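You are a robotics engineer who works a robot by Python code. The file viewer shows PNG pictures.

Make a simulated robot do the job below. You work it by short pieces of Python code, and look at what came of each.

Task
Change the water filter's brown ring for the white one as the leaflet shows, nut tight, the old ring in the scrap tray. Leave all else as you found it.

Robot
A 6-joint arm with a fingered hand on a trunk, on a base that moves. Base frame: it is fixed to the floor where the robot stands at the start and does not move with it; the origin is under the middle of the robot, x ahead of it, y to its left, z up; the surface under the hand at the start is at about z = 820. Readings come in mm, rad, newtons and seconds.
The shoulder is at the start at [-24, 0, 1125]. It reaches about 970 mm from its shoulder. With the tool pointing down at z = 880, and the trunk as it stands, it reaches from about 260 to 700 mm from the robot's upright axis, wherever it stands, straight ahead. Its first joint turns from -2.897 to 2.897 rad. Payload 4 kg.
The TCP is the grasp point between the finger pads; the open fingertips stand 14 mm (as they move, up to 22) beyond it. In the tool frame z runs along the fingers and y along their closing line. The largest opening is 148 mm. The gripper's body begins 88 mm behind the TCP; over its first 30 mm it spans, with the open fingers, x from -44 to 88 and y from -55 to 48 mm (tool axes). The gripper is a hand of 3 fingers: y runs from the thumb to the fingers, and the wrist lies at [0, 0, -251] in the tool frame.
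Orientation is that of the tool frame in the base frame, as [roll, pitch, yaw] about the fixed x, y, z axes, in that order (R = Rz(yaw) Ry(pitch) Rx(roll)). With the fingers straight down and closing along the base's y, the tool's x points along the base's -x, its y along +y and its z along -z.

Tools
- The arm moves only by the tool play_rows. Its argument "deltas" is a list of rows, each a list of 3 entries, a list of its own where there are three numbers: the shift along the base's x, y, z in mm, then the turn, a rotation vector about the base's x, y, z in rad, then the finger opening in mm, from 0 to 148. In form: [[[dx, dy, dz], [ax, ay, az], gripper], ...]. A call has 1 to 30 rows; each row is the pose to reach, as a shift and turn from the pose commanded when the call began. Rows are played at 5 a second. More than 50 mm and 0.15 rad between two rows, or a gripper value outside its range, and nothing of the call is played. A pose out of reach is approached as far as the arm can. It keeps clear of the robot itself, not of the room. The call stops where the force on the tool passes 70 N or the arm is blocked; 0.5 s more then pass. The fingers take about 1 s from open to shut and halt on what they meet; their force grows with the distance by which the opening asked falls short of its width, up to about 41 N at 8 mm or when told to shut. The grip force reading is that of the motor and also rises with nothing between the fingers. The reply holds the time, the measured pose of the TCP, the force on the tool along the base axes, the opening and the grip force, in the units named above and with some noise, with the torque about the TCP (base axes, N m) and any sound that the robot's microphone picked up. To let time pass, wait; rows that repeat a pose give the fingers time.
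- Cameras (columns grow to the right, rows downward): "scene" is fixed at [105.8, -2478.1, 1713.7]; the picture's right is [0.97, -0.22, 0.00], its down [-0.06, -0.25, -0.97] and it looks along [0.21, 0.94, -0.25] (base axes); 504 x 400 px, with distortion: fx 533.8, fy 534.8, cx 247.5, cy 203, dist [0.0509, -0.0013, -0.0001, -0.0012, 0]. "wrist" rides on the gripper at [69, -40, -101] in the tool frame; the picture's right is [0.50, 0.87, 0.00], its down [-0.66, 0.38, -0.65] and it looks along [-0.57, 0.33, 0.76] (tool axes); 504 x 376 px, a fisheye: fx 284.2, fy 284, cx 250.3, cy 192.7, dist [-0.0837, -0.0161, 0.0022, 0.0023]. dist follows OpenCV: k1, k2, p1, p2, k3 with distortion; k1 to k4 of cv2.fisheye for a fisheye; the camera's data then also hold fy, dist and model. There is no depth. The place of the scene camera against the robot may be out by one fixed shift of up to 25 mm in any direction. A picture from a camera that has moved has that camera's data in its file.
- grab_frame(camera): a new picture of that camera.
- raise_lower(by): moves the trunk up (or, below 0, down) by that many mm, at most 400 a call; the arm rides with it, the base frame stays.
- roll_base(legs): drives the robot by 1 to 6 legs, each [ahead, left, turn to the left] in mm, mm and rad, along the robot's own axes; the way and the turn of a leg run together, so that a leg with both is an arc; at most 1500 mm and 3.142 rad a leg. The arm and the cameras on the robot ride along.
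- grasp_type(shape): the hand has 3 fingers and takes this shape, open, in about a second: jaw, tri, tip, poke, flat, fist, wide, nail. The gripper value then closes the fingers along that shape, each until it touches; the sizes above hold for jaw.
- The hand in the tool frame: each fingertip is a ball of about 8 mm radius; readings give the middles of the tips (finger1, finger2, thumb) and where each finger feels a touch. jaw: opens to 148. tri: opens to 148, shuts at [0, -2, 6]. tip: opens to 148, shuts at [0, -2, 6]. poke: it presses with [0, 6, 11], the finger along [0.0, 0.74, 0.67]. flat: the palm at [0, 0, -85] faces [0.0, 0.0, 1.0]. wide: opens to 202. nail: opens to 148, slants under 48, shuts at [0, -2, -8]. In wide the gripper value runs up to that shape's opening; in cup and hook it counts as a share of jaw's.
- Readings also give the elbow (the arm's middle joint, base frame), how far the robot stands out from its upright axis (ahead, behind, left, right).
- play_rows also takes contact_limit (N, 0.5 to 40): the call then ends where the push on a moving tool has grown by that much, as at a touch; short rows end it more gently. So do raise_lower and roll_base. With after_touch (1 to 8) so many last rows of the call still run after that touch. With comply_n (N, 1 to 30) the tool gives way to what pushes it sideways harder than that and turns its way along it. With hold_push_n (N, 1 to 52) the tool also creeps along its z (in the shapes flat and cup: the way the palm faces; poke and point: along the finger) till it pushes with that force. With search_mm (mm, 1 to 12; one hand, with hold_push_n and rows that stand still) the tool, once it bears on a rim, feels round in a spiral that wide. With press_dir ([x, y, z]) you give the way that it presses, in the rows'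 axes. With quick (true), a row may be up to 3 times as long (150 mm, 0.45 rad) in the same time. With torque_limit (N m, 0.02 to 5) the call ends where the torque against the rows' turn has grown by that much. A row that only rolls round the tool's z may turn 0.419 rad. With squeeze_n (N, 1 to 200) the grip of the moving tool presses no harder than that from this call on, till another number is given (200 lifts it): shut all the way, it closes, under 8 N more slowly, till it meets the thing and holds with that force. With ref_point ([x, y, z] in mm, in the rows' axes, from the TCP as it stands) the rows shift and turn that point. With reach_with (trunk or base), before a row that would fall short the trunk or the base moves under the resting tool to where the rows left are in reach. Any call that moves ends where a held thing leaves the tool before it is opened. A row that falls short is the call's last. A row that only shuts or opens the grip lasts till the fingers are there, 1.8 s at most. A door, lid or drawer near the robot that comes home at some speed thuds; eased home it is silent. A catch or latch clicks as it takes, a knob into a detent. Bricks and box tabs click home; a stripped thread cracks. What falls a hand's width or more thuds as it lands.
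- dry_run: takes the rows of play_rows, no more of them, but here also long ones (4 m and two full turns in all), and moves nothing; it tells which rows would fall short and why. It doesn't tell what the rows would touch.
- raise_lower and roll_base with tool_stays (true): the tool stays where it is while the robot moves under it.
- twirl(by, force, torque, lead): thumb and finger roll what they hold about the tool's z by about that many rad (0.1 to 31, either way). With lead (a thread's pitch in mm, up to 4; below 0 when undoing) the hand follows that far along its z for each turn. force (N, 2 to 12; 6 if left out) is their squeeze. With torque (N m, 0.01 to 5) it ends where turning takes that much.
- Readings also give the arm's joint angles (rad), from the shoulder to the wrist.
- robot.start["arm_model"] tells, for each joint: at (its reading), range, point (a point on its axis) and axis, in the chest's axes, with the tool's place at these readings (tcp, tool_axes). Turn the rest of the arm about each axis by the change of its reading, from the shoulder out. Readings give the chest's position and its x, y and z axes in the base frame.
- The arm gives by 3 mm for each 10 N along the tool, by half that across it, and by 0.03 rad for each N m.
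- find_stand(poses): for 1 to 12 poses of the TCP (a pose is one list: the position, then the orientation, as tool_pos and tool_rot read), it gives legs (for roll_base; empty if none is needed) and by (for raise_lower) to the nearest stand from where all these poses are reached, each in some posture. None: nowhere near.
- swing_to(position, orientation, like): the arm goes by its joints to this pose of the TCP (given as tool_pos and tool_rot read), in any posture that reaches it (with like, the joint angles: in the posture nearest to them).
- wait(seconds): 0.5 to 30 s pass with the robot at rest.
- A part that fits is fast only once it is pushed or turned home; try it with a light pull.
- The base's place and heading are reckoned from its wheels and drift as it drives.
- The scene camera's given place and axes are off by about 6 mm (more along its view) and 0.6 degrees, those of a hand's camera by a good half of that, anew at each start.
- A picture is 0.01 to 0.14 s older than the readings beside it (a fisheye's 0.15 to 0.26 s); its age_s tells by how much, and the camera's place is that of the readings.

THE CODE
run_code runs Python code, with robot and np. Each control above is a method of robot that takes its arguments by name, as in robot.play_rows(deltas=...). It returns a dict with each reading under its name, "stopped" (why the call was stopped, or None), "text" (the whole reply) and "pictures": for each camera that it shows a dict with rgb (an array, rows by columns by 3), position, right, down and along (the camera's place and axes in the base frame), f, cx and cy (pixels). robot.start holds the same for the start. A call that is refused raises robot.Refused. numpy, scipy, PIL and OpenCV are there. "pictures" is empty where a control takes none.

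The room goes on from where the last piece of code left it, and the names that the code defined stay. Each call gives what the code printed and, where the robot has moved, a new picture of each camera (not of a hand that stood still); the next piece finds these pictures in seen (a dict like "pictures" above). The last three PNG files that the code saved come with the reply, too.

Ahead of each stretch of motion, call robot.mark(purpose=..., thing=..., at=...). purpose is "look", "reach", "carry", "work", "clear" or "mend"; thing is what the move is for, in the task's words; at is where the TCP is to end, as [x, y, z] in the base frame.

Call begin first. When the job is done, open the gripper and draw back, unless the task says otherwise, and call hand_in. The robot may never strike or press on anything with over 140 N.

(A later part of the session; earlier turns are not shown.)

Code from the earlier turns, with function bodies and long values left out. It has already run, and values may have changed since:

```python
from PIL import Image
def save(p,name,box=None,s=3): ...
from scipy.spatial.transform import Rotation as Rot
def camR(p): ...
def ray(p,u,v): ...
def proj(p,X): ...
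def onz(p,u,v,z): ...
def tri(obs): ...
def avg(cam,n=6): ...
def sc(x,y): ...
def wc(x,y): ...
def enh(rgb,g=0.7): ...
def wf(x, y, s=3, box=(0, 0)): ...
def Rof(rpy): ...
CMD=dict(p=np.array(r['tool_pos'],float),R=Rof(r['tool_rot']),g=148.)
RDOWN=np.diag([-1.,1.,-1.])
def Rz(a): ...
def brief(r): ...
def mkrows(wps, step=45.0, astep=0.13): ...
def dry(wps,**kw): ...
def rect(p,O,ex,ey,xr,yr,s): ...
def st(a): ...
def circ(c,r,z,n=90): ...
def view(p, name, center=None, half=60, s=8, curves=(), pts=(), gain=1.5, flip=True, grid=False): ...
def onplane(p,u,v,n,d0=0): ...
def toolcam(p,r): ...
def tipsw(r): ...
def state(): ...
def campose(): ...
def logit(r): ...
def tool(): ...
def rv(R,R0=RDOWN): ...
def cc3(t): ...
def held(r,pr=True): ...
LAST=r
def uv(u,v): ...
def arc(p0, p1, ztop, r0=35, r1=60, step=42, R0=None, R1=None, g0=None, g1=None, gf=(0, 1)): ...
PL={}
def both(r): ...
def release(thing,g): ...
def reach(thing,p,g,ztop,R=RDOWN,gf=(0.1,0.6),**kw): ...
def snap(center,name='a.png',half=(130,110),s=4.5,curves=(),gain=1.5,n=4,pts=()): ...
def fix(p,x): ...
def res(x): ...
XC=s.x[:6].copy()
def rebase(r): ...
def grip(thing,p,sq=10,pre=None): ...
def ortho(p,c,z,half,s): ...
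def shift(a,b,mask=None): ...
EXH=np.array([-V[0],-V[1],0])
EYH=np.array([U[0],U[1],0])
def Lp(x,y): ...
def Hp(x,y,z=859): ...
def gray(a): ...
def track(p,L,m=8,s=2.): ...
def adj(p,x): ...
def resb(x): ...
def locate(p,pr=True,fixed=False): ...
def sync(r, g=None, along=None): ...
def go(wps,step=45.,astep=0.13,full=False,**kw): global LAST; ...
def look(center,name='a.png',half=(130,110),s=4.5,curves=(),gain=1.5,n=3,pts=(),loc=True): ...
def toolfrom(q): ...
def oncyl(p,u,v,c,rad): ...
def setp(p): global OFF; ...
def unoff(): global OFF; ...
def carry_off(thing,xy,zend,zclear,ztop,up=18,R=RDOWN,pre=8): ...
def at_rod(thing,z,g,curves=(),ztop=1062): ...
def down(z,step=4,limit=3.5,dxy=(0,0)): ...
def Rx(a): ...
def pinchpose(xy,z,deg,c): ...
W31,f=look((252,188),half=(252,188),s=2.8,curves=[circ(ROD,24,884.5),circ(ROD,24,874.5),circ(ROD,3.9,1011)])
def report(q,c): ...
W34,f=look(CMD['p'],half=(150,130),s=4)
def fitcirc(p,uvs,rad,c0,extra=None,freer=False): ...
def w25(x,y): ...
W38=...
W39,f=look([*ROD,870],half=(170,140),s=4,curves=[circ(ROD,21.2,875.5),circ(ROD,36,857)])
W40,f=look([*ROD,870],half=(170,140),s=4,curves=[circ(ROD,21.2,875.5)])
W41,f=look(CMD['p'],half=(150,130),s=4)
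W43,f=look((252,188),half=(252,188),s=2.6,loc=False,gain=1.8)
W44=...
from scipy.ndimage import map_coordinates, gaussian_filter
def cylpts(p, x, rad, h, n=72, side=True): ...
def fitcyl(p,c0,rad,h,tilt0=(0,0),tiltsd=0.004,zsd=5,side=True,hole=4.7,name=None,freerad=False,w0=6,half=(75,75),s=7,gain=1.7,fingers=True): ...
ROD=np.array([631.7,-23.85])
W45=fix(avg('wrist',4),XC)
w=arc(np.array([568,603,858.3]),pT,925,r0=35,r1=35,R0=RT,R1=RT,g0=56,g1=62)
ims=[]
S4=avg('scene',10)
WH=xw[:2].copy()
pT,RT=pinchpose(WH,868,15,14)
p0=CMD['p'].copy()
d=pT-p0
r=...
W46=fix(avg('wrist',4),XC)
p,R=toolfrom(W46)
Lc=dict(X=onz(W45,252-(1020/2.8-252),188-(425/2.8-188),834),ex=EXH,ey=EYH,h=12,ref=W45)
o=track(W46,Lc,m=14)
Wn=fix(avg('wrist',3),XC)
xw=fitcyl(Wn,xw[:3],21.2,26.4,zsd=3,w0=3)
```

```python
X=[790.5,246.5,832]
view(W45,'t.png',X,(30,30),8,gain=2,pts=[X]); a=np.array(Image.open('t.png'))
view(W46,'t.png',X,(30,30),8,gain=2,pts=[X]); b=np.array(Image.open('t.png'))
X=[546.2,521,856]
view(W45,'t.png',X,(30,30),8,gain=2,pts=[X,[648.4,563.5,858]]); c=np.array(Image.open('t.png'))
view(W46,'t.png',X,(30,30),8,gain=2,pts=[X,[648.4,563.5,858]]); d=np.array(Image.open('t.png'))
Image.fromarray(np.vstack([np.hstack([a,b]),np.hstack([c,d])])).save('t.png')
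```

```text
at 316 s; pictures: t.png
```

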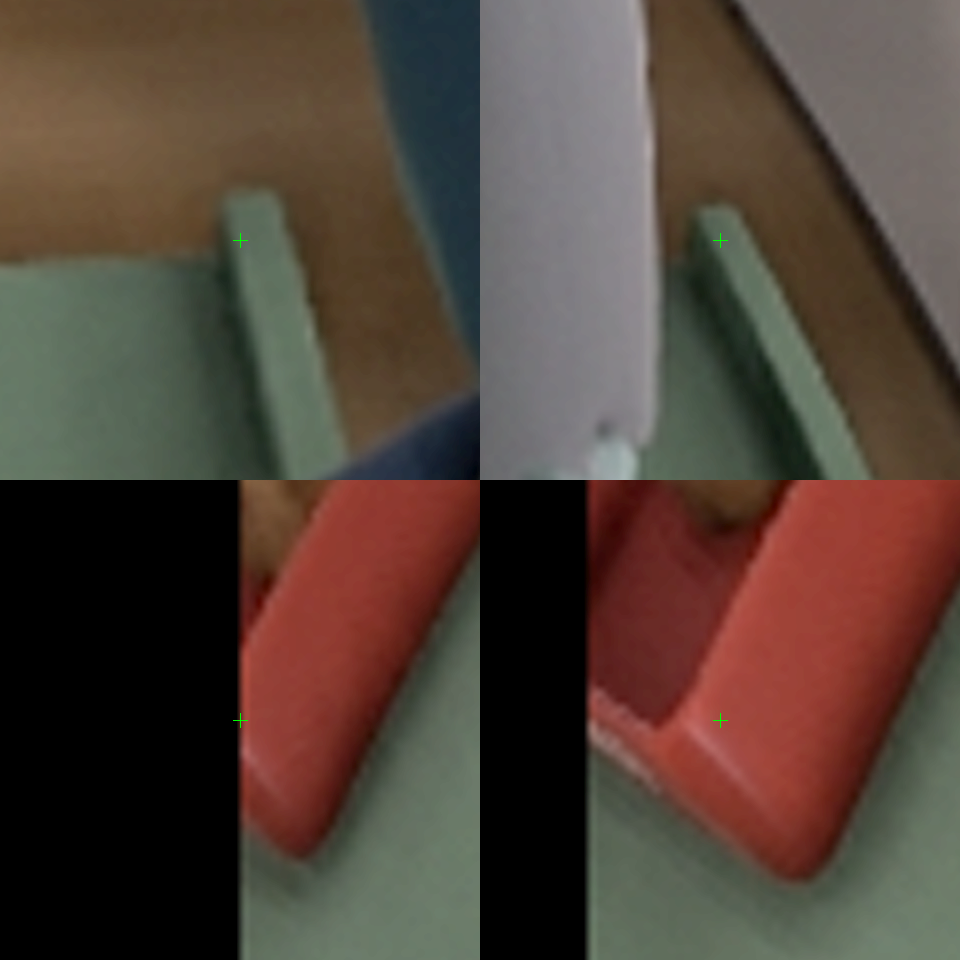

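```python
WH=xw[:2].copy(); setp(p)
pT,RT=pinchpose(WH,850,15,13.5)
robot.mark(purpose="reach",thing="white ring",at=[float(x) for x in pT])
r=go([([pT[0],pT[1],864],None,60,6),([pT[0],pT[1],856],None,55,4),([pT[0],pT[1],851.5],None,55,2.5)],contact_limit=3); held(r)
W47=fix(avg('wrist',4),XC)
xw=fitcyl(W47,xw[:3],21.2,26.4,name='a.png',zsd=3,w0=5)
p,R=toolfrom(W47); print(p,both(r)[0],CMD['p'],'ring top in tool',R.T@(xw[:3]-p)); print(np.array(r['fingertips'])@R.T+p)
```

```text
stop: None | t 317.5 pos [681.3, 362.6, 853.5] rot [2.881, 0.005, 3.14] F [0.2, -0.3, -1.1] M [0.0, 0.06, 0.01] open 56.3 gf 0.0
   tips [[31.0, 18.0, 5.5], [-30.9, 17.6, 6.0], [-0.6, -35.7, 6.3]] {}
   tool(cam) [682.25 361.06 853.23] rot [261.74  -5.21   1.41] | tips centre [ 0.17 -0.    5.93] r 35.71 | world [682.11 362.6  847.49] by reading [681.17 364.13 847.77]
   fit top [680.95 374.57 855.9 ] tilt deg [0.2  0.01] r 21.20 h 26.3 hole 4.73 n 122 inl 119 med 0.08
[682.25 361.06 853.23] [681.77 361.83 853.36] [679.63 362.23 851.5 ] ring top in tool [ 1.27 13.74  0.91]
[[651.24 379.85 852.41]
 [713.14 379.64 852.15]
 [682.95 328.21 837.91]]
at 317 s; pictures: scene, wrist, a.png
```

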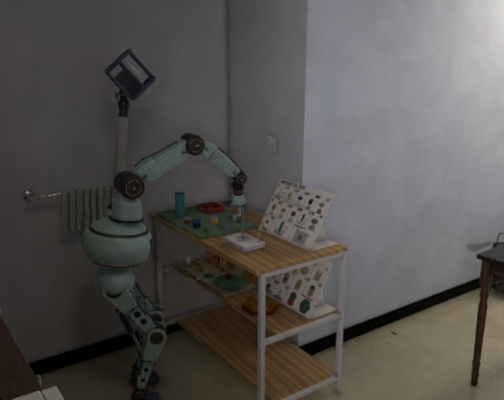

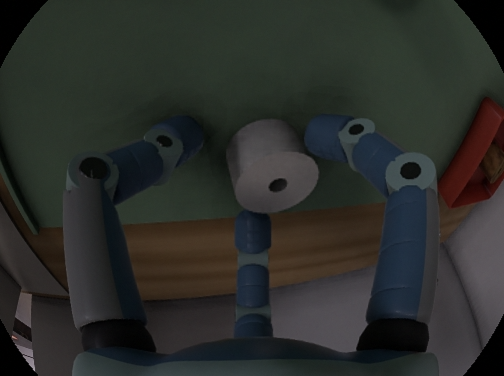

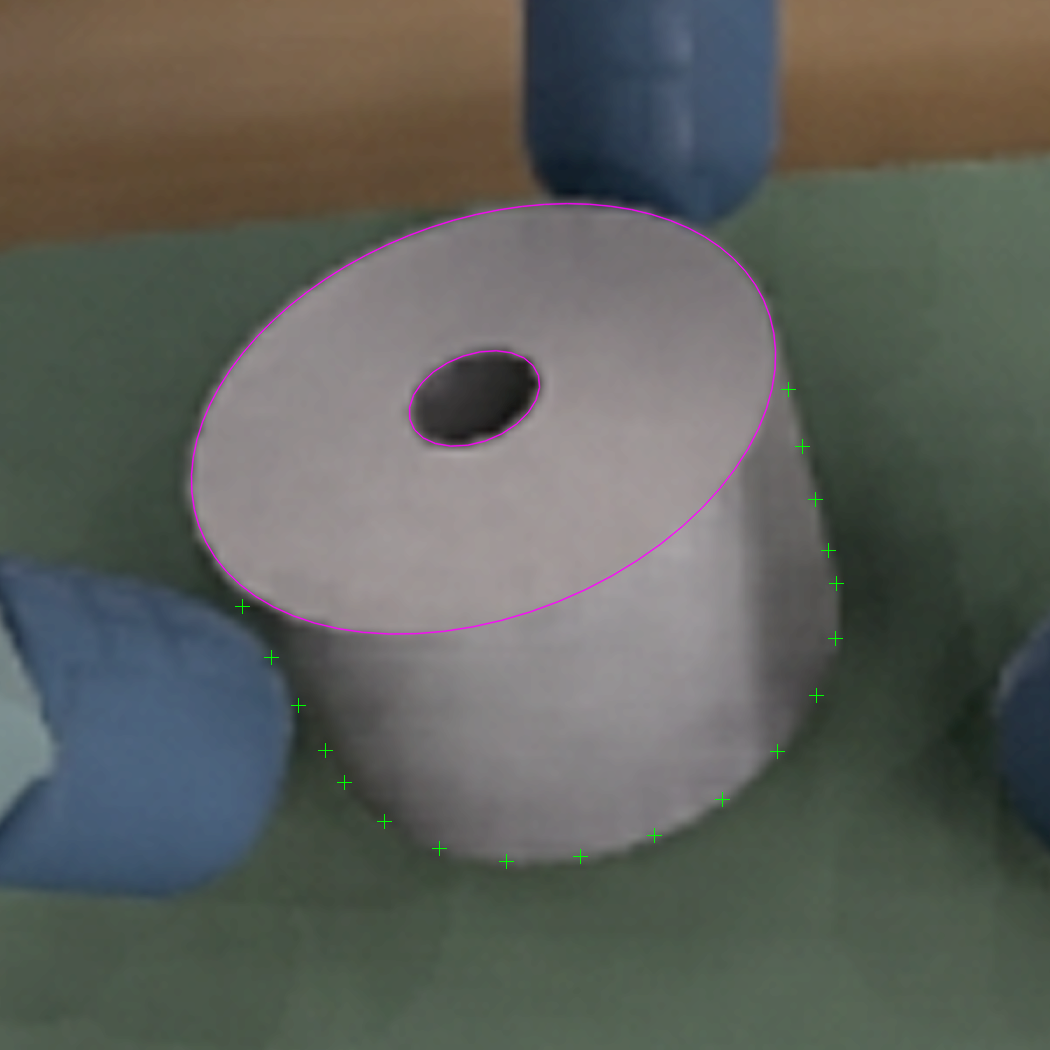

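```python
p0=CMD['p'].copy()
r=go([(p0+[-1.0,-0.5,-0.3],None,50),(p0+[-1.2,-0.3,-1.8],None,42),(p0+[-1.2,1.0,-1.8],None,20),(None,None,0)],squeeze_n=13); held(r)
W48=fix(avg('wrist',4),XC)
xw=fitcyl(W48,xw[:3]-[0,3,0],21.2,26.4,name='a.png',zsd=3,w0=9,tiltsd=0.05)
p,R=toolfrom(W48); print(p,both(r)[0],CMD['p'],'ring top in tool',R.T@(xw[:3]-p)); print(np.array(r['fingertips'])@R.T+p)
```

```text
stop: None | t 319.8 pos [679.1, 363.2, 850.8] rot [2.881, 0.005, 3.141] F [0.6, 0.9, -1.5] M [0.01, 0.02, -0.01] open 30.3 gf 12.9
   tips [[22.3, 11.2, 5.2], [-27.5, 15.6, 5.7], [-0.2, -12.6, 3.8]] {'touch': [[17.3, 12.6, 4.7], [-21.5, 14.2, 5.3], [-1.7, -7.2, 6.3]]}
   tool(cam) [680.5  362.13 850.14] rot [259.11  -5.03  -0.38] | tips centre [-2.7 12.3  4.9] r 25.02 | world [683.22 375.27 848.56] by reading [681.81 376.34 849.25]
   fit top [678.8  375.33 855.92] tilt deg [ 5.95 -4.84] r 21.20 h 22.3 hole -0.00 n 80 inl 60 med 0.26
[680.5  362.13 850.14] [679.8  362.66 850.47] [678.43 363.23 849.7 ] ring top in tool [ 1.68 14.25 -2.22]
[[658.23 374.31 847.87]
 [708.03 378.64 848.76]
 [680.73 350.92 843.24]]
at 320 s; pictures: scene, wrist, a.png
```

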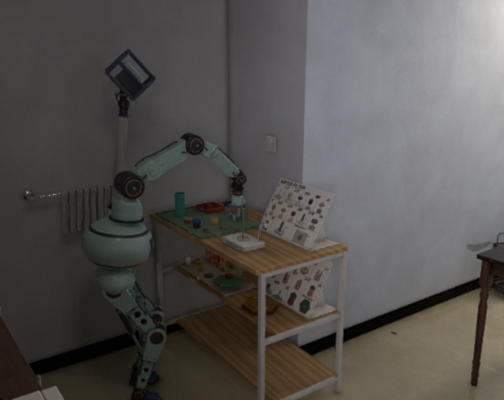

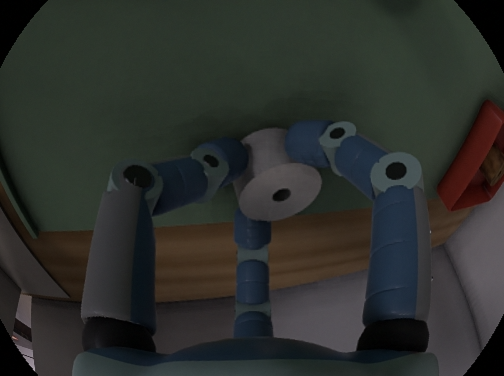

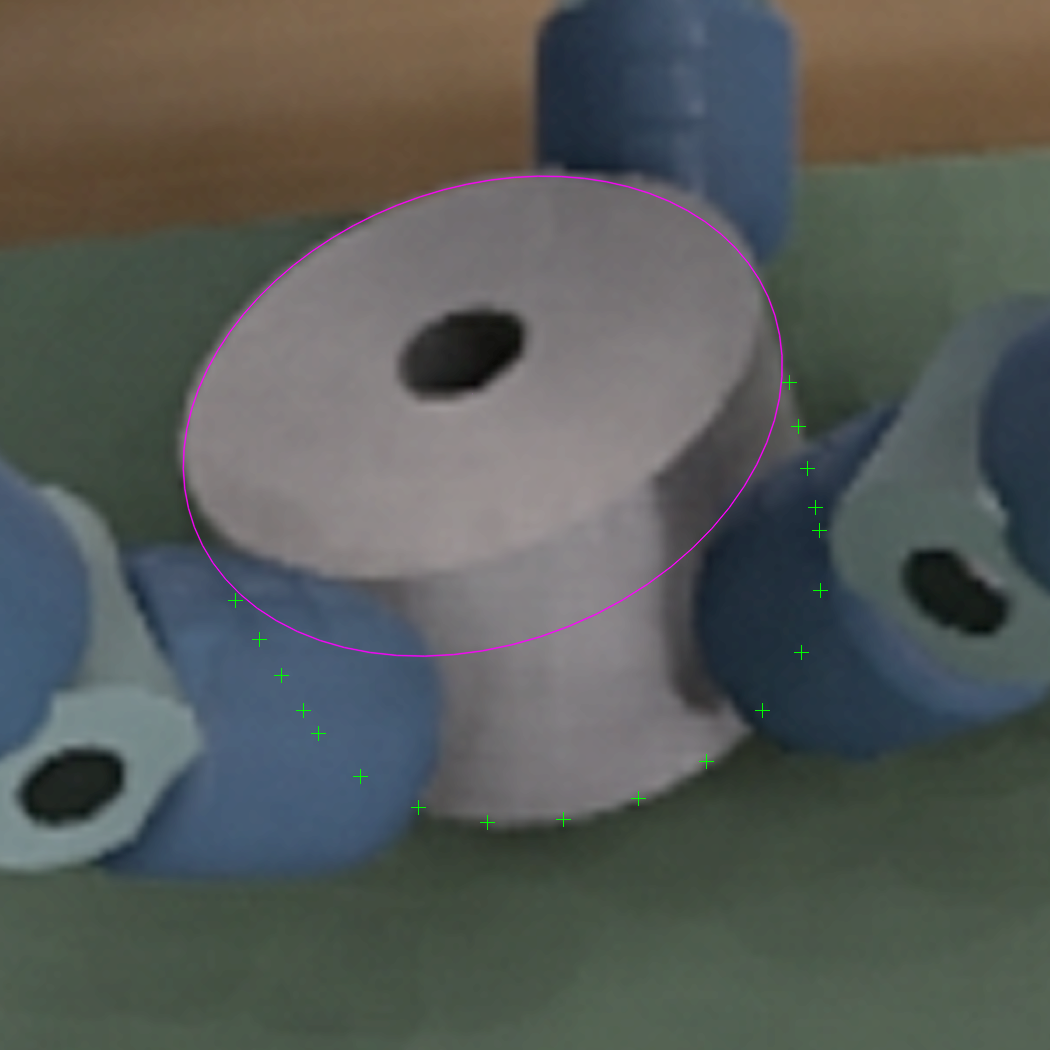

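```python
def findhole(p,X,w=16):
    u,v=np.round(proj(p,X)[0]).astype(int); g=gaussian_filter(p['rgb'].astype(float).sum(2),2.0); G=gaussian_filter(p['rgb'].astype(float).sum(2),9.0)
    d=(g/G)[v-w:v+w+1,u-w:u+w+1]; y,x=np.unravel_index(d.argmin(),d.shape); x+=u-w; y+=v-w
    gg=p['rgb'].astype(float).sum(2)[y-16:y+17,x-16:x+17]; th=(gg[13:20,13:20].mean()+np.median(gg))/2
    from scipy.ndimage import label
    lb,_=label(gg<th); m=lb==lb[16,16]; yy,xx=np.nonzero(m); return x-16+xx.mean(),y-16+yy.mean()
def fitpart(p,X,rad,h,**kw):
    u,v=findhole(p,X); c=onz(p,u,v,X[2]); kw.setdefault('w0',4); return fitcyl(p,c,rad,h,**kw)
xw=fitpart(W48,[681,375,854.5],21.2,26.4,name='a.png',zsd=3,tiltsd=0.05)
def inhand(q,x):
    p,R=toolfrom(q); n=Rot.from_rotvec([x[3],x[4],0]).as_matrix()[:,2]; return R.T@(x[:3]-p),R.T@n
cT,nT=inhand(W48,xw); print(cT,nT,np.degrees(np.arctan2(nT[1],-nT[2])),np.degrees(np.arctan2(nT[0],-nT[2])))
```

```text
fit top [681.77 378.31 856.34] tilt deg [-1.64  0.48] r 21.20 h 26.3 hole 4.72 n 99 inl 97 med 0.09
[-1.28 17.23 -1.84] [-0.01  0.28 -0.96] 16.48464592822091 -0.7946009274743127
at 320 s; pictures: a.png
```

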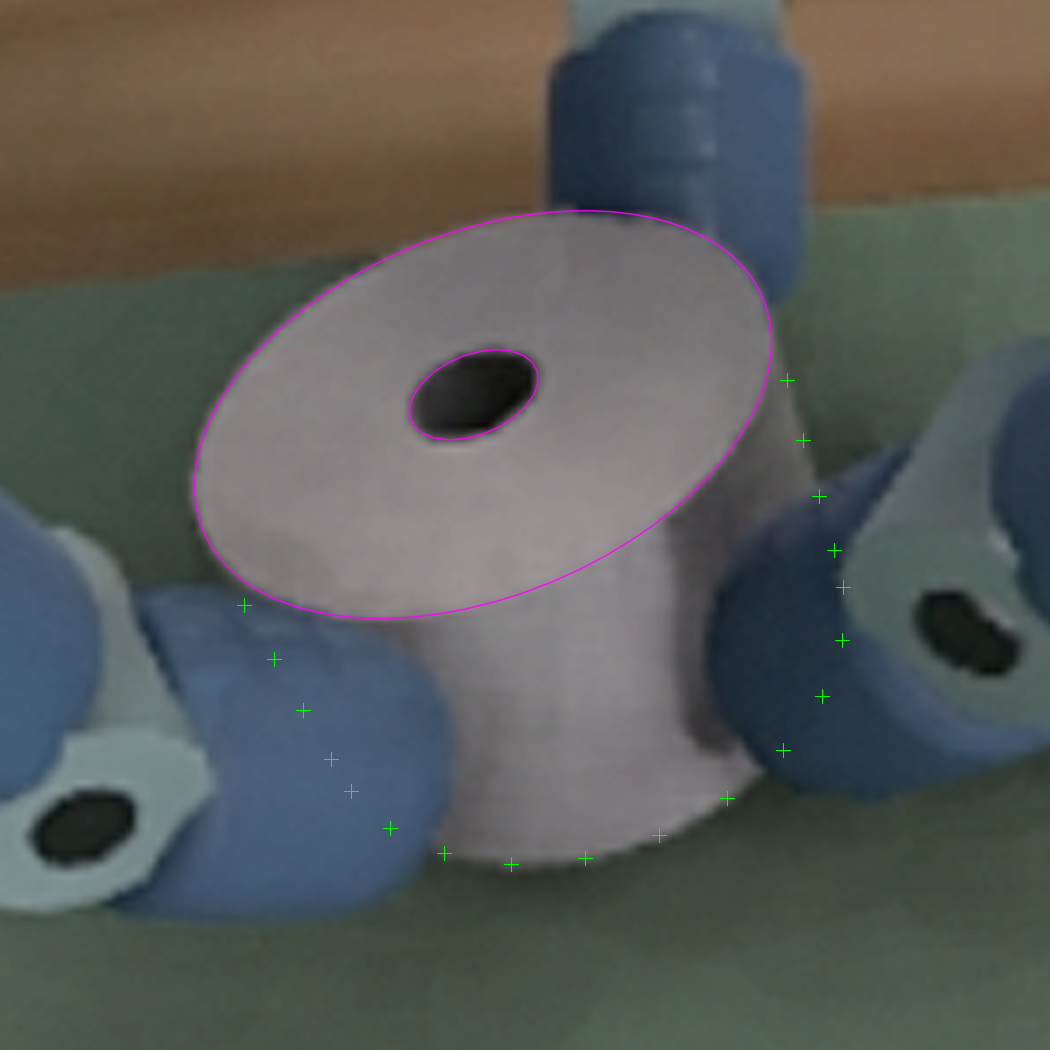

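```python
RTOP=1011.3
def upright(nT,R0):
    n=R0@nT; ax=np.cross(n,[0,0,1.]); return Rot.from_rotvec(ax/max(np.linalg.norm(ax),1e-9)*np.arcsin(min(1,np.linalg.norm(ax)))).as_matrix()@R0
def hover(thing,cT,nT,h,zfinal,gap=8,R0=None,lift=6,over=32,step=42):
    unoff(); R=upright(nT,CMD['R'] if R0 is None else R0)
    pe=np.array([*ROD,RTOP+gap+h])-R@cT
    robot.mark(purpose="carry",thing=thing,at=[float(pe[0]),float(pe[1]),float(pe[2]-(RTOP+gap+h-zfinal))])
    p0=CMD['p']+[0,0,lift]
    w=[(p0,None,None)]+arc(p0,pe+[0,0,3],pe[2]+over,r0=70,r1=over-8,R1=R,step=step)+[(pe+[0,0,0.7],None,None),(pe,None,None)]
    r=go(w); logit(r); return r
def measure(cT,nT,rad,h,name='a.png',tiltsd=0.03,**kw):
    q=locate(avg('wrist',4)); p,R=toolfrom(q); n=R@nT
    x=fitcyl(q,p+R@cT,rad,h,tilt0=(-n[1],n[0]),tiltsd=tiltsd,zsd=2,w0=3,name=None,**kw)
    n=Rot.from_rotvec([x[3],x[4],0]).as_matrix()[:,2]; b=x[:3]-h*n
    P,T,K,vis=cylpts(q,x,rad,h)
    view(q,name,x[:3]-[0,0,25],(110,120),4.5,curves=[np.vstack([P[:72],P[:1]]),np.array([[*ROD,850],[*ROD,900],[*ROD,950],[*ROD,RTOP]])],gain=1.6,pts=list(P[(K>0)&vis][::3]))
    cT2,nT2=inhand(q,x)
    print('   tool',p,'reading',LAST['tool_pos'],'cmd',CMD['p'],'\n   bottom centre',b,'off rod',b[:2]-ROD,'gap %.1f'%(b[2]-RTOP),'in hand',cT2,'moved',cT2-cT)
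    return q,x,b,p,R
r=hover('white ring',cT,nT,26.3,875.6)
q,x,b,p,R=measure(cT,nT,21.2,26.3)
```

```text
stop: None | t 324.3 pos [629.6, -39.5, 1038.5] rot [2.861, 0.013, -3.141] F [0.2, 0.0, 0.4] M [0.02, -0.03, -0.01] open 29.9 gf 12.9
   tips [[23.0, 13.4, 5.0], [-27.5, 15.6, 5.7], [-0.2, -12.6, 3.8]] {'touch': [[16.6, 13.8, 5.0], [-22.2, 14.0, 5.7], [-0.8, -6.2, 6.1]]}
   locate: n 10 corr [ 0.57 -0.14 -0.92  1.29 -3.   -4.32] rms 0.09 age 0.177
   fit top [ 631.24  -23.91 1042.82] tilt deg [0.27 0.12] r 21.20 h 26.3 hole 4.74 n 98 inl 93 med 0.09
   tool [ 629.31  -40.49 1036.31] reading [629.6, -39.5, 1038.5] cmd [ 630.5   -39.85 1038.93] 
   bottom centre [ 631.19  -23.78 1016.52] off rod [-0.51  0.07] gap 5.2 in hand [-2.01 17.73 -1.59] moved [-0.73  0.5   0.25]
at 324 s; pictures: scene, wrist, a.png
```

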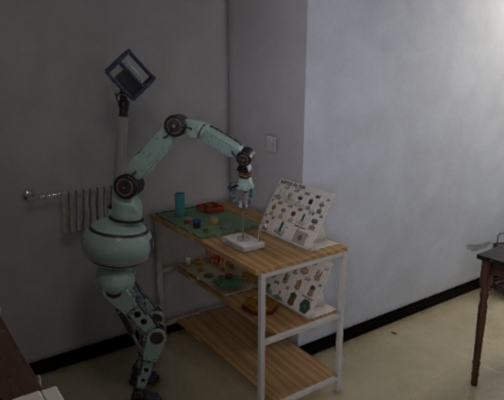

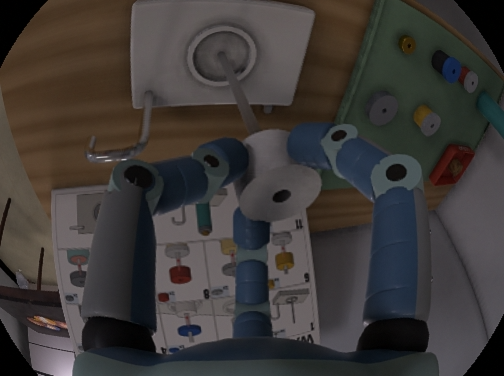

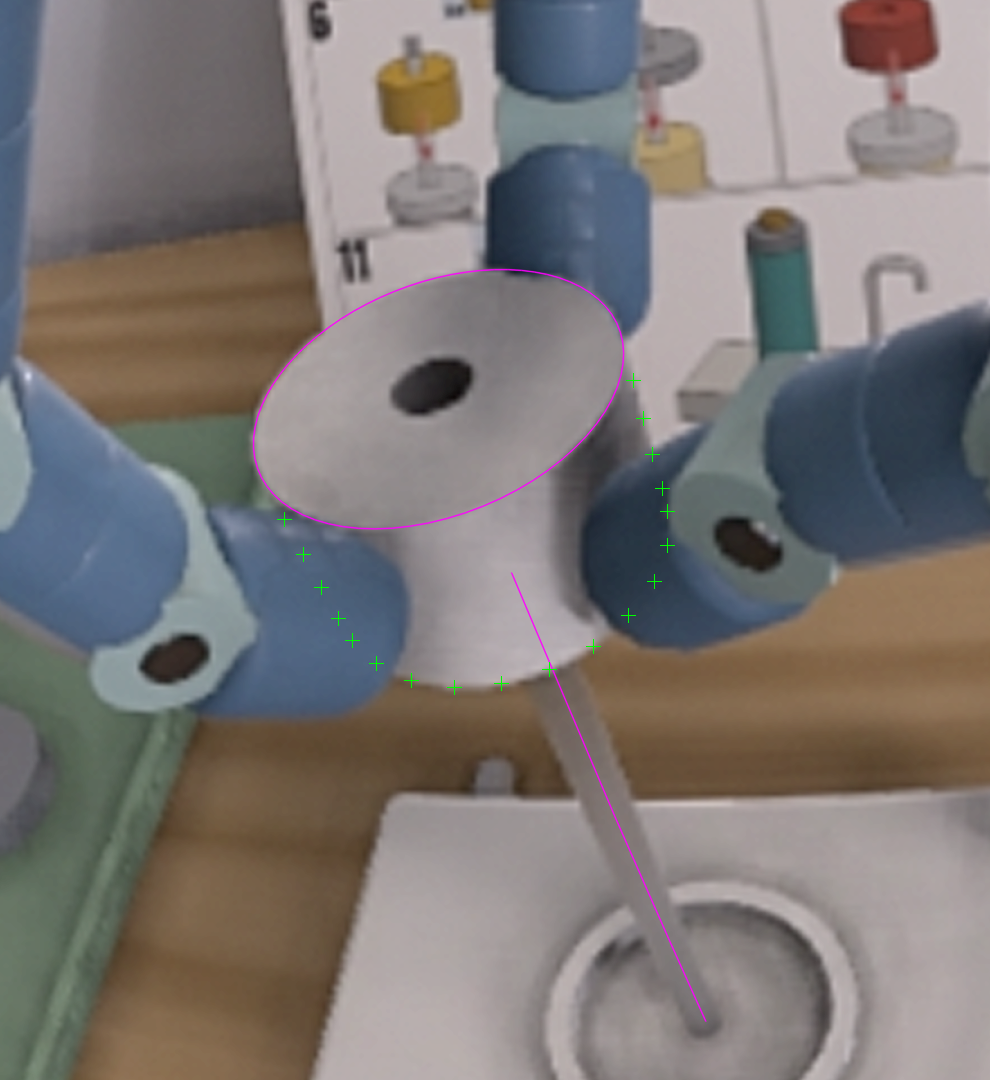

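```python
def thread(b,depth,limit=3,step=3):
    d=ROD-b[:2]; p0=CMD['p'].copy(); gap=b[2]-RTOP
    w=[(p0+[d[0],d[1],-min(2.5,gap*0.4)],None,None,5),(p0+[d[0],d[1],-gap-4],None,None,step),(p0+[d[0],d[1],-gap-depth],None,None,5)]
    r=go(w,contact_limit=limit); logit(r); return r
cT,nT=inhand(q,x)
r=thread(b,16)
q,x,b,p,R=measure(cT,nT,21.2,26.3)
```

```text
stop: None | t 326.2 pos [631.0, -40.4, 1015.6] rot [2.861, 0.013, -3.141] F [-1.3, 0.2, -0.8] M [-0.01, 0.02, 0.02] open 29.9 gf 13.4
   tips [[23.0, 13.4, 5.0], [-27.5, 15.6, 5.7], [-0.2, -12.6, 3.8]] {'touch': [[17.6, 14.0, 5.2], [-21.9, 13.7, 5.3], [-1.1, -5.4, 6.5]]}
   locate: n 11 corr [-0.29  0.29 -0.04  0.82 -1.63 -0.26] rms 0.08 age 0.176
   fit top [ 632.44  -23.53 1022.86] tilt deg [0.41 0.1 ] r 21.20 h 26.4 hole 4.76 n 101 inl 90 med 0.08
   tool [ 630.74  -40.13 1016.22] reading [631.0, -40.4, 1015.6] cmd [ 631.02  -39.91 1017.71] 
   bottom centre [632.39 -23.34 996.56] off rod [0.69 0.51] gap -14.7 in hand [-1.78 17.79 -1.72] moved [ 0.23  0.06 -0.12]
at 326 s; pictures: scene, wrist, a.png
```

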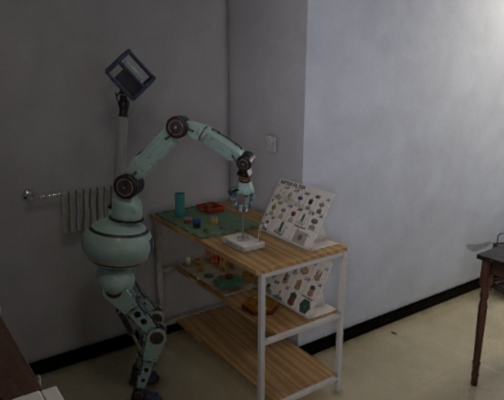

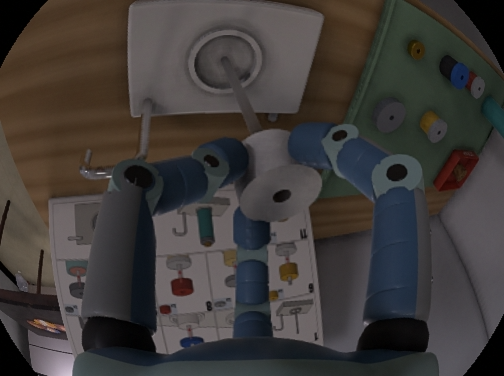

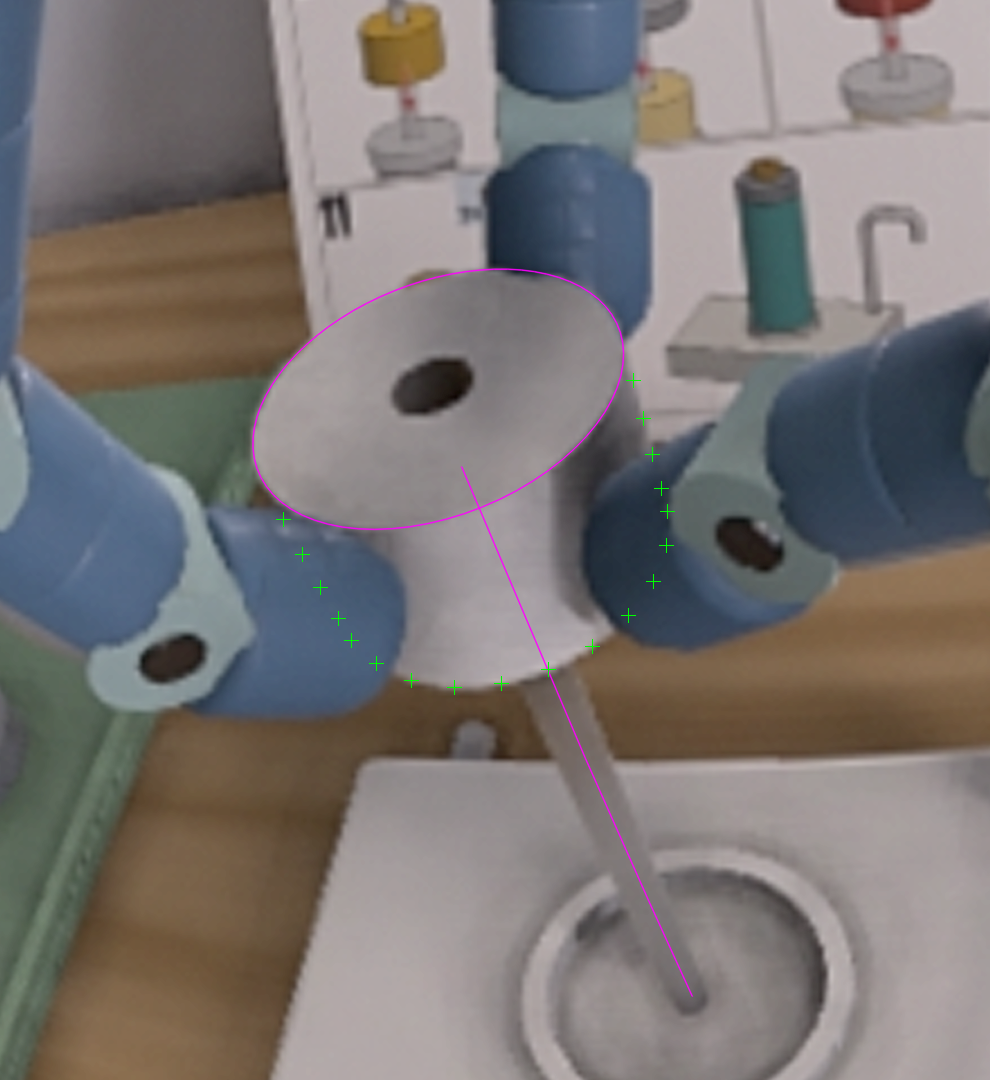

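```python
cT,nT=inhand(q,x); cM=cT-13*nT; setp(p)
R2=Rx(np.radians(19.8))@RDOWN
pz=lambda z,R=R2,c=None:np.array([*ROD,z])-R@(cM if c is None else c)
r=go([(pz(990,R),R,None,12),(pz(925),R2,None,14),(pz(921),R2,None)]); logit(r)
q,x,b,p,R=measure(cT,nT,21.2,26.3)
p,R=report(q,0)
```

```text
stop: None | t 328.3 pos [629.2, -40.9, 926.0] rot [2.803, -0.003, -3.14] F [-0.9, 1.5, 0.0] M [0.0, 0.03, 0.02] open 30.1 gf 12.9
   tips [[22.9, 14.2, 5.2], [-27.5, 15.6, 5.7], [0.4, -10.4, 4.0]] {'touch': [[18.2, 15.6, 5.6], [-22.2, 14.0, 5.3], [-1.0, -6.3, 6.3]]}
   locate: n 9 corr [ 0.51  1.83 -1.13 -0.13  1.05 -0.07] rms 0.2 age 0.175
   fit top [632.46 -24.06 933.79] tilt deg [2.76 1.37] r 21.20 h 26.3 hole 4.82 n 88 inl 83 med 0.09
   tool [630.48 -40.69 925.99] reading [629.2, -40.9, 926.0] cmd [630.14 -40.92 926.32] 
   bottom centre [631.83 -22.79 907.53] off rod [0.13 1.06] gap -103.8 in hand [-1.95 18.29 -1.82] moved [-0.17  0.5  -0.1 ]
vision [630.48 -40.69 925.99] [-5.93  2.31 -0.58] readings [629.63 -41.7  926.6 ] cmd [630.14 -40.92 926.32]
rod top in tool [ -1.01  44.31 -74.83] | at palm edge [ -0.96  50.73 -93.  ] | at tips [-1.21 15.92  5.5 ]
tips [[607.6, -25.6, 925.9], [658.0, -24.1, 925.7], [630.1, -49.2, 918.8]]
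at 328 s; pictures: scene, wrist, a.png
```

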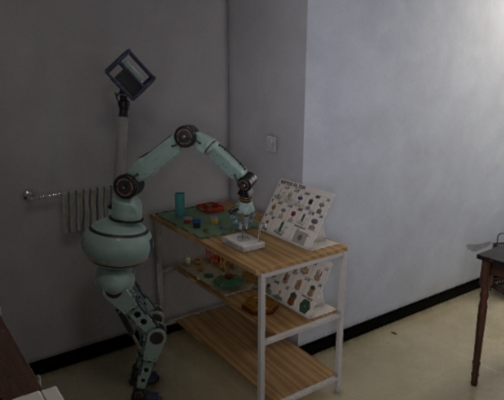

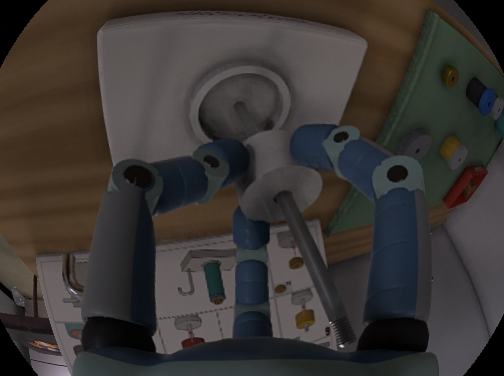

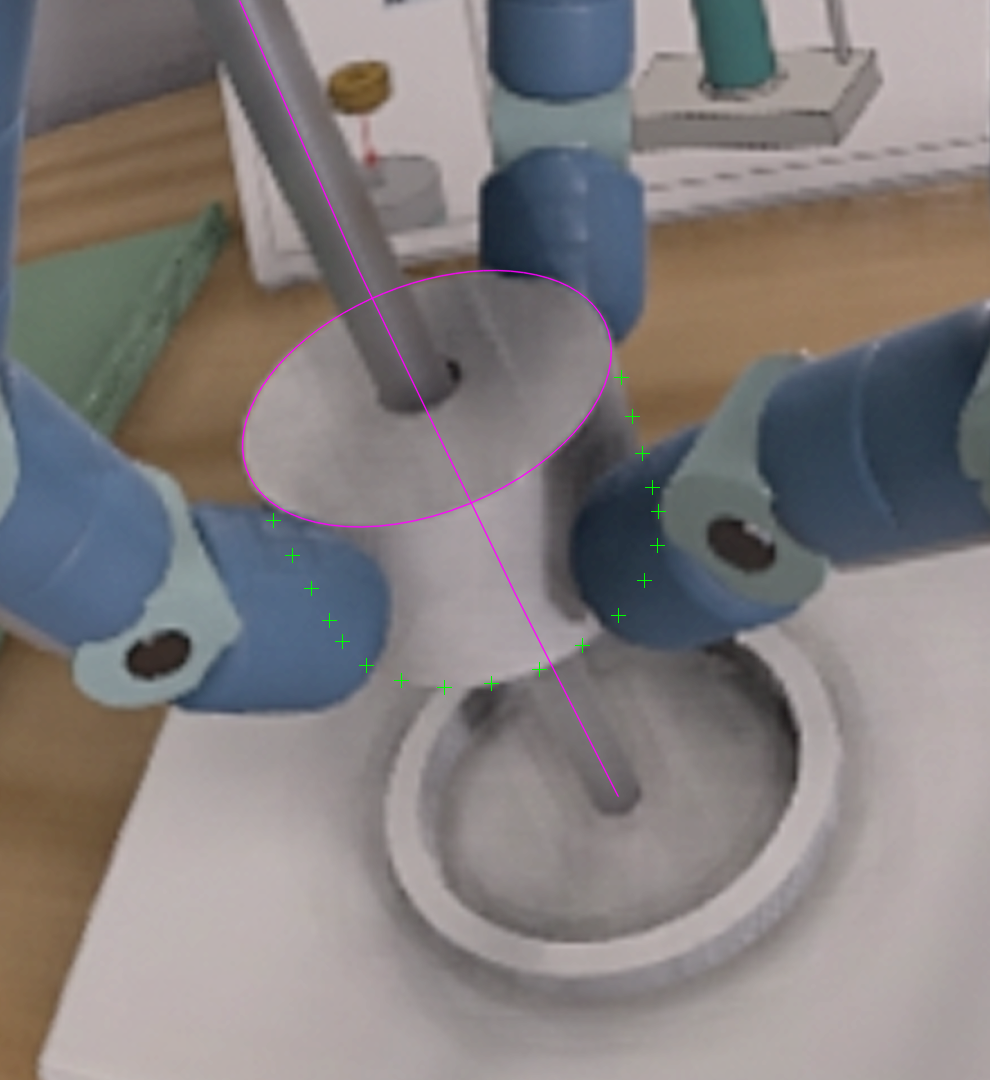

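```python
pe=pz(871)+[0,0.3,0]
r=go([(pe,None,None)],step=5,contact_limit=5); logit(r)
q,x,b,p,R=measure(cT,nT,21.2,26.3,name='b.png')
if b[2]<868:
    robot.mark(purpose="clear",thing="white ring",at=[float(v) for v in CMD['p']+[0,0,4]])
    r=go([(CMD['p']+[0,0,1.5],None,38),(CMD['p']+[0,0,4],None,50),(None,None,56)]); logit(r)
    q,f=look([*ROD,870],half=(150,130),s=4,curves=[circ(ROD,21.2,875.6)]); p,R=report(q,0)
```

```text
stop: None | t 331.0 pos [630.2, -40.4, 876.9] rot [2.803, -0.001, 3.141] F [1.0, -2.0, -0.2] M [0.0, -0.02, 0.02] open 29.8 gf 12.6
   tips [[22.9, 14.2, 5.2], [-27.5, 15.6, 5.7], [0.4, -10.4, 4.0]] {'touch': [[18.5, 14.8, 4.9], [-21.6, 14.2, 5.4], [-1.7, -5.8, 5.6]]}
   locate: n 6 corr [1.32 0.63 0.33 1.03 0.87 0.4 ] rms 0.38 age 0.206
   fit top [632.3  -23.61 883.83] tilt deg [2.97 0.27] r 21.20 h 26.3 hole 4.87 n 89 inl 87 med 0.10
   tool [630.75 -40.21 876.25] reading [630.2, -40.4, 876.9] cmd [630.14 -40.62 876.32] 
   bottom centre [632.17 -22.25 857.56] off rod [0.47 1.6 ] gap -153.7 in hand [-1.53 18.18 -1.62] moved [0.24 0.39 0.1 ]
stop: None | t 332.4 pos [630.6, -41.0, 880.5] rot [2.802, -0.004, -3.141] F [0.2, 0.2, 0.1] M [0.01, 0.0, 0.03] open 55.8 gf 0.0
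   tips [[31.1, 18.5, 6.1], [-32.1, 18.0, 5.4], [0.1, -35.3, 5.8]] {}
   locate: n 7 corr [ 1.74  0.76 -2.16 -0.59 -1.47 -1.29] rms 0.39 age 0.188
vision [630.55 -39.65 878.54] [-5.99 -0.12 -0.41] readings [629.6  -40.64 880.57] cmd [630.14 -40.62 880.32]
rod top in tool [  -1.16   59.12 -119.91] | at palm edge [ -1.16  49.61 -93.  ] | at tips [-1.15 14.82  5.5 ]
tips [[599.5, -20.2, 878.9], [662.7, -20.9, 879.4], [630.4, -71.0, 861.3]]
at 332 s; pictures: scene, wrist, b.png, a.png
```

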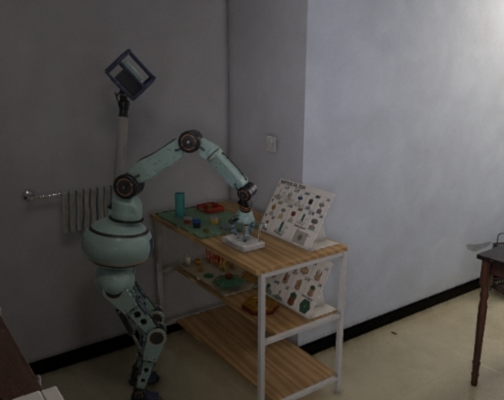

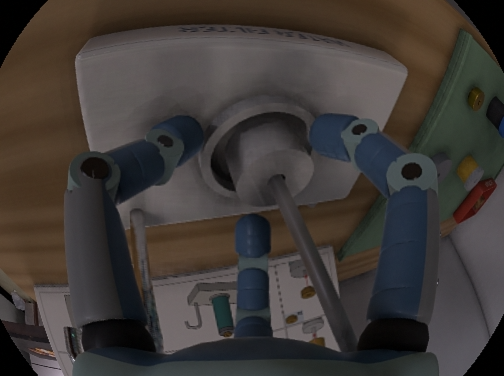

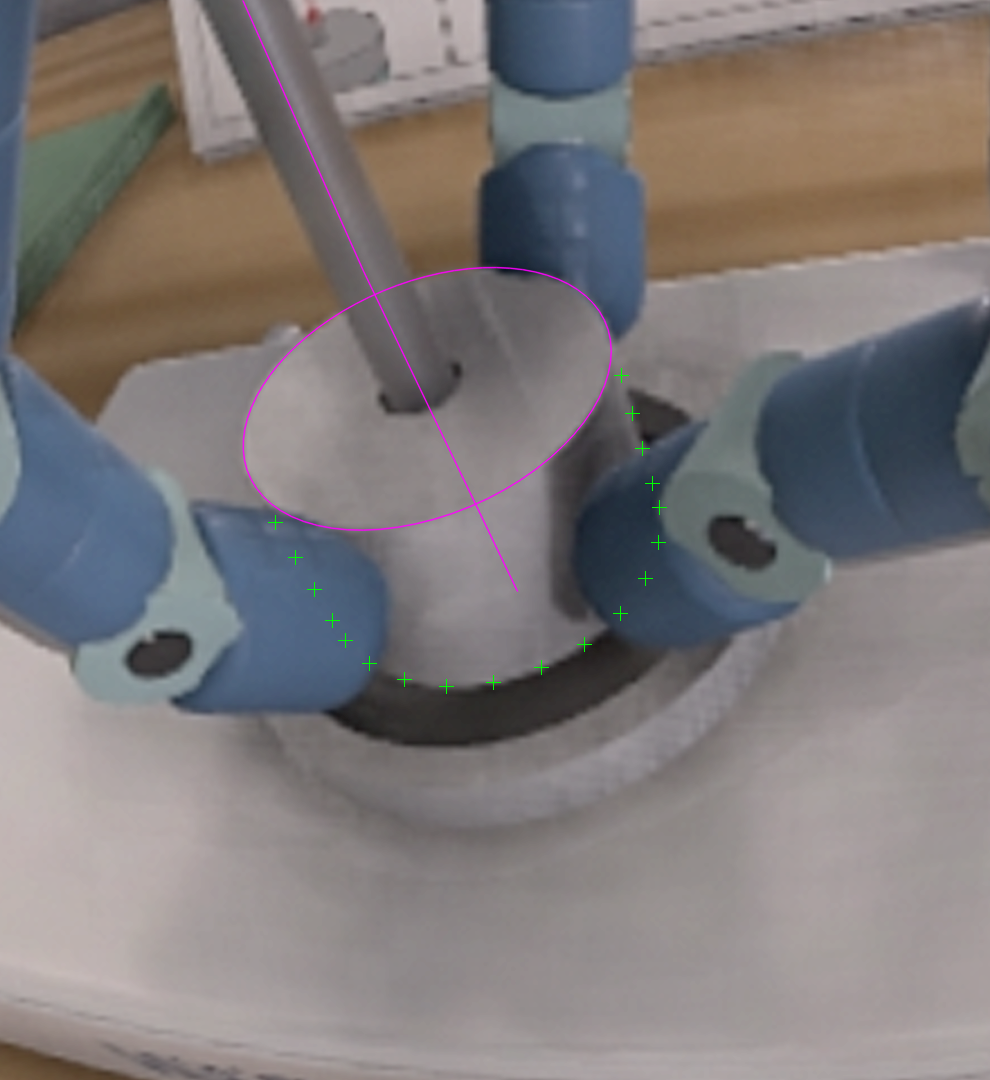

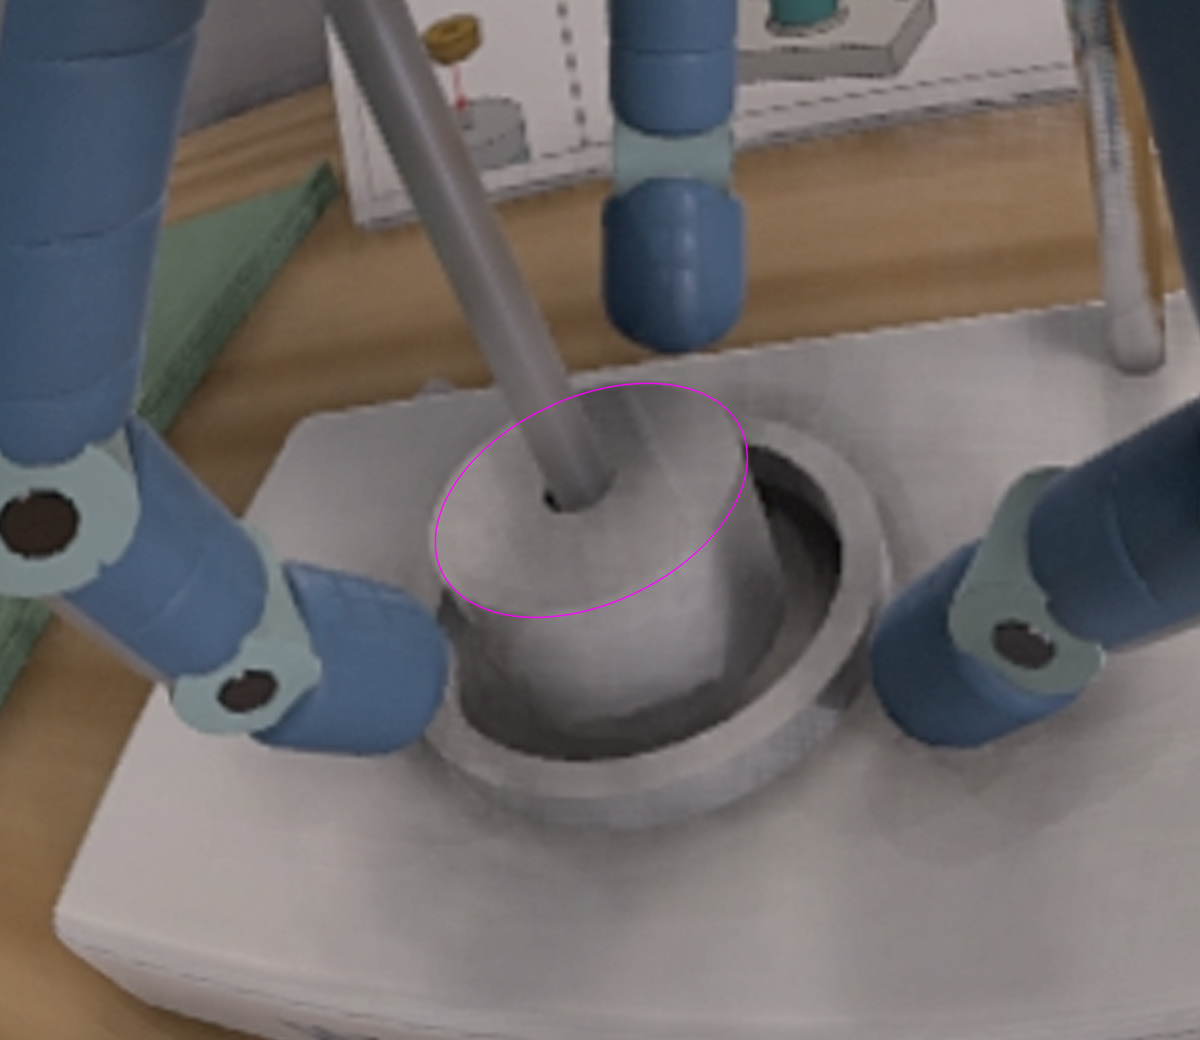

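```python
def fetch(thing,top,rad,h,g,dz,deg=0,c=0,ztop=1066,hov=9,leave=(0,0),fingers=True,side=True,hole=4.7):
    # from the rod to just above the part: tips end hov above their grip height
    unoff(); pT,RT=pinchpose(top[:2],top[2]-dz+hov,deg,c)
    robot.mark(purpose="reach",thing=thing,at=[float(v) for v in pT-[0,0,hov]])
    p0=CMD['p']+[leave[0],leave[1],8]
    r=go([(p0,None,None)]+arc(p0,pT+[0,0,3],ztop,r0=28,r1=70,R1=RT,g1=g,gf=(0.35,0.7),step=46)+[(pT+[0,0,0.6],None,None),(pT,None,None)]); logit(r)
    q=fix(avg('wrist',4),XC); x=fitpart(q,top,rad,h,name='a.png',zsd=4,fingers=fingers,side=side,hole=hole,half=(110,100),s=5)
    p,R=toolfrom(q); print('   tool',p,'cmd',CMD['p'],'top in tool',R.T@(x[:3]-p)); return q,x,p,R
q,x,p,R=fetch('blue disc',PL['blue'],24.2,9.3,68,2.3,deg=11,c=17,ztop=1072,leave=(0.5,-2),fingers=False)
```

```text
stop: None | t 336.7 pos [442.5, 263.9, 877.9] rot [2.954, 0.0, 3.139] F [-0.7, 0.4, 0.7] M [0.02, 0.02, -0.02] open 67.4 gf 0.0
   tips [[35.2, 22.1, 5.6], [-36.7, 20.5, 5.6], [-0.3, -41.9, 5.9]] {}
   fit top [443.68 280.68 869.81] tilt deg [ 0.08 -0.02] r 24.20 h 9.1 hole 4.74 n 136 inl 130 med 0.08
   tool [442.86 264.71 877.33] cmd [443.2  264.46 879.16] top in tool [-0.78 14.3  10.35]
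at 337 s; pictures: scene, wrist, a.png
```

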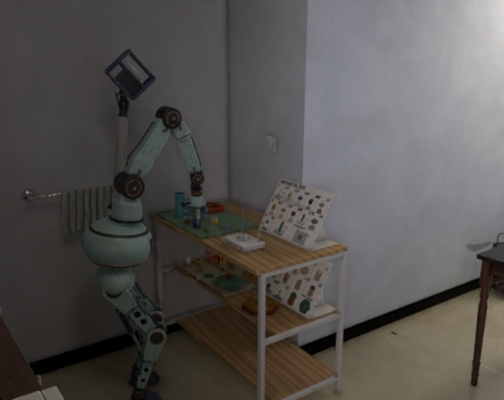

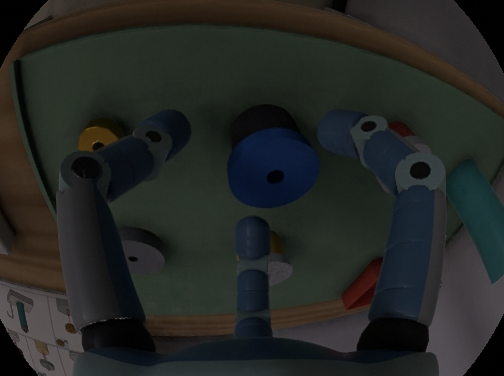

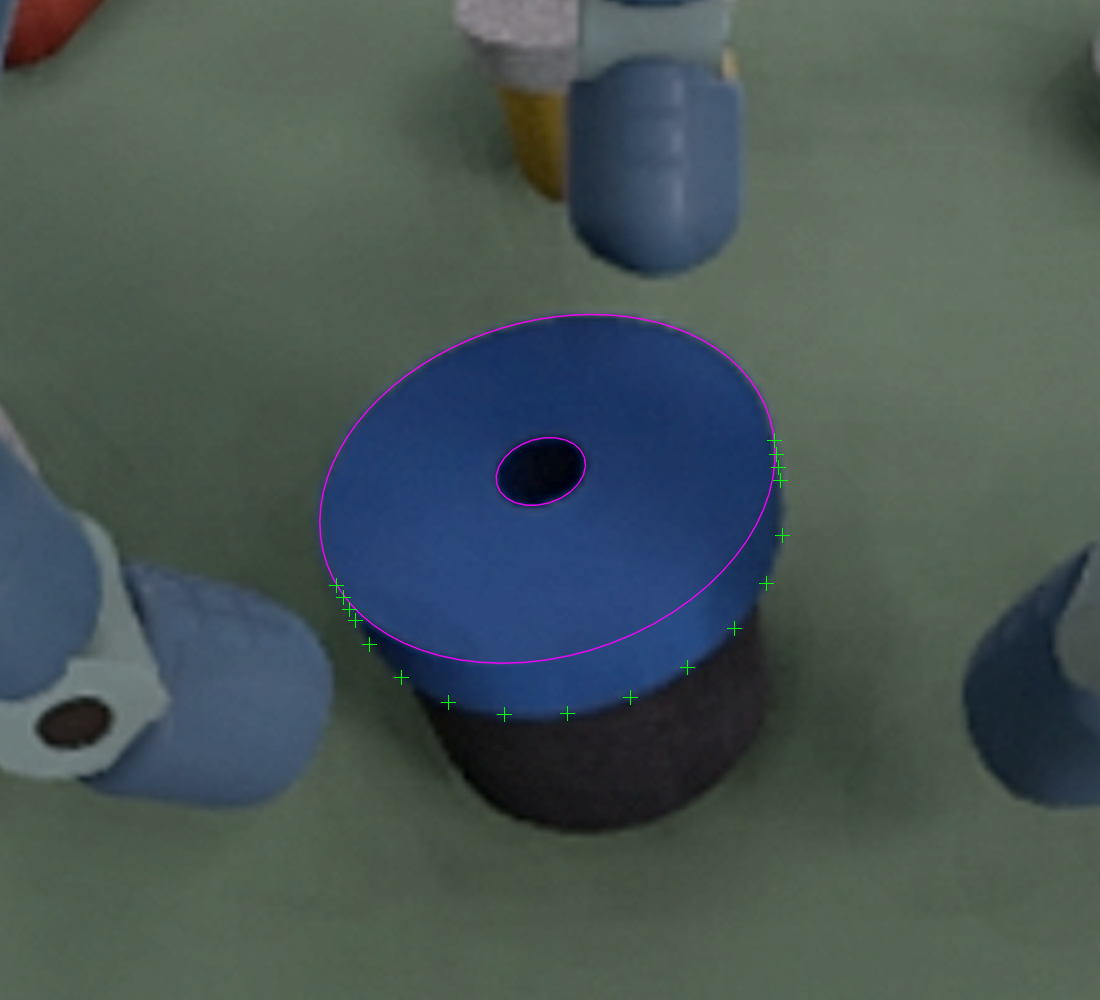

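```python
def settle(q,x,p,R,rad,h,g,dz,c=0,fingers=True,side=True,hole=4.7,limit=None):
    up=R.T@[0,0,1.]; want=np.array([0,c,5.5])+dz*up; d=x[:3]-(p+R@want); p0=CMD['p'].copy()
    kw={} if limit is None else dict(contact_limit=limit)
    r=go([(p0+d*[1,1,0.55],None,g),(p0+d*[1,1,0.93],None,g),(p0+d,None,g)],**kw); logit(r)
    q=fix(avg('wrist',4),XC); x=fitpart(q,x[:3],rad,h,name='a.png',zsd=4,fingers=fingers,side=side,hole=hole,half=(110,100),s=5)
    p,R=toolfrom(q); e=x[:3]-(p+R@want); print('   top in tool',R.T@(x[:3]-p),'left to move',e); return q,x,p,R,e
q,x,p,R,e=settle(q,x,p,R,24.2,9.1,62,2.3,c=17,fingers=False)
```

```text
stop: None | t 337.8 pos [442.5, 263.0, 870.1] rot [2.954, -0.001, 3.138] F [-0.4, -0.4, 0.3] M [-0.04, -0.02, -0.03] open 62.0 gf 0.0
   tips [[33.8, 20.6, 6.5], [-35.0, 19.7, 6.0], [0.4, -37.1, 6.1]] {}
   fit top [443.69 279.83 869.81] tilt deg [0.15 0.15] r 24.20 h 9.1 hole 4.74 n 135 inl 125 med 0.08
   top in tool [ 0.24 17.07  3.56] left to move [-0.24 -0.29 -0.38]
at 338 s; pictures: scene, wrist, a.png
```

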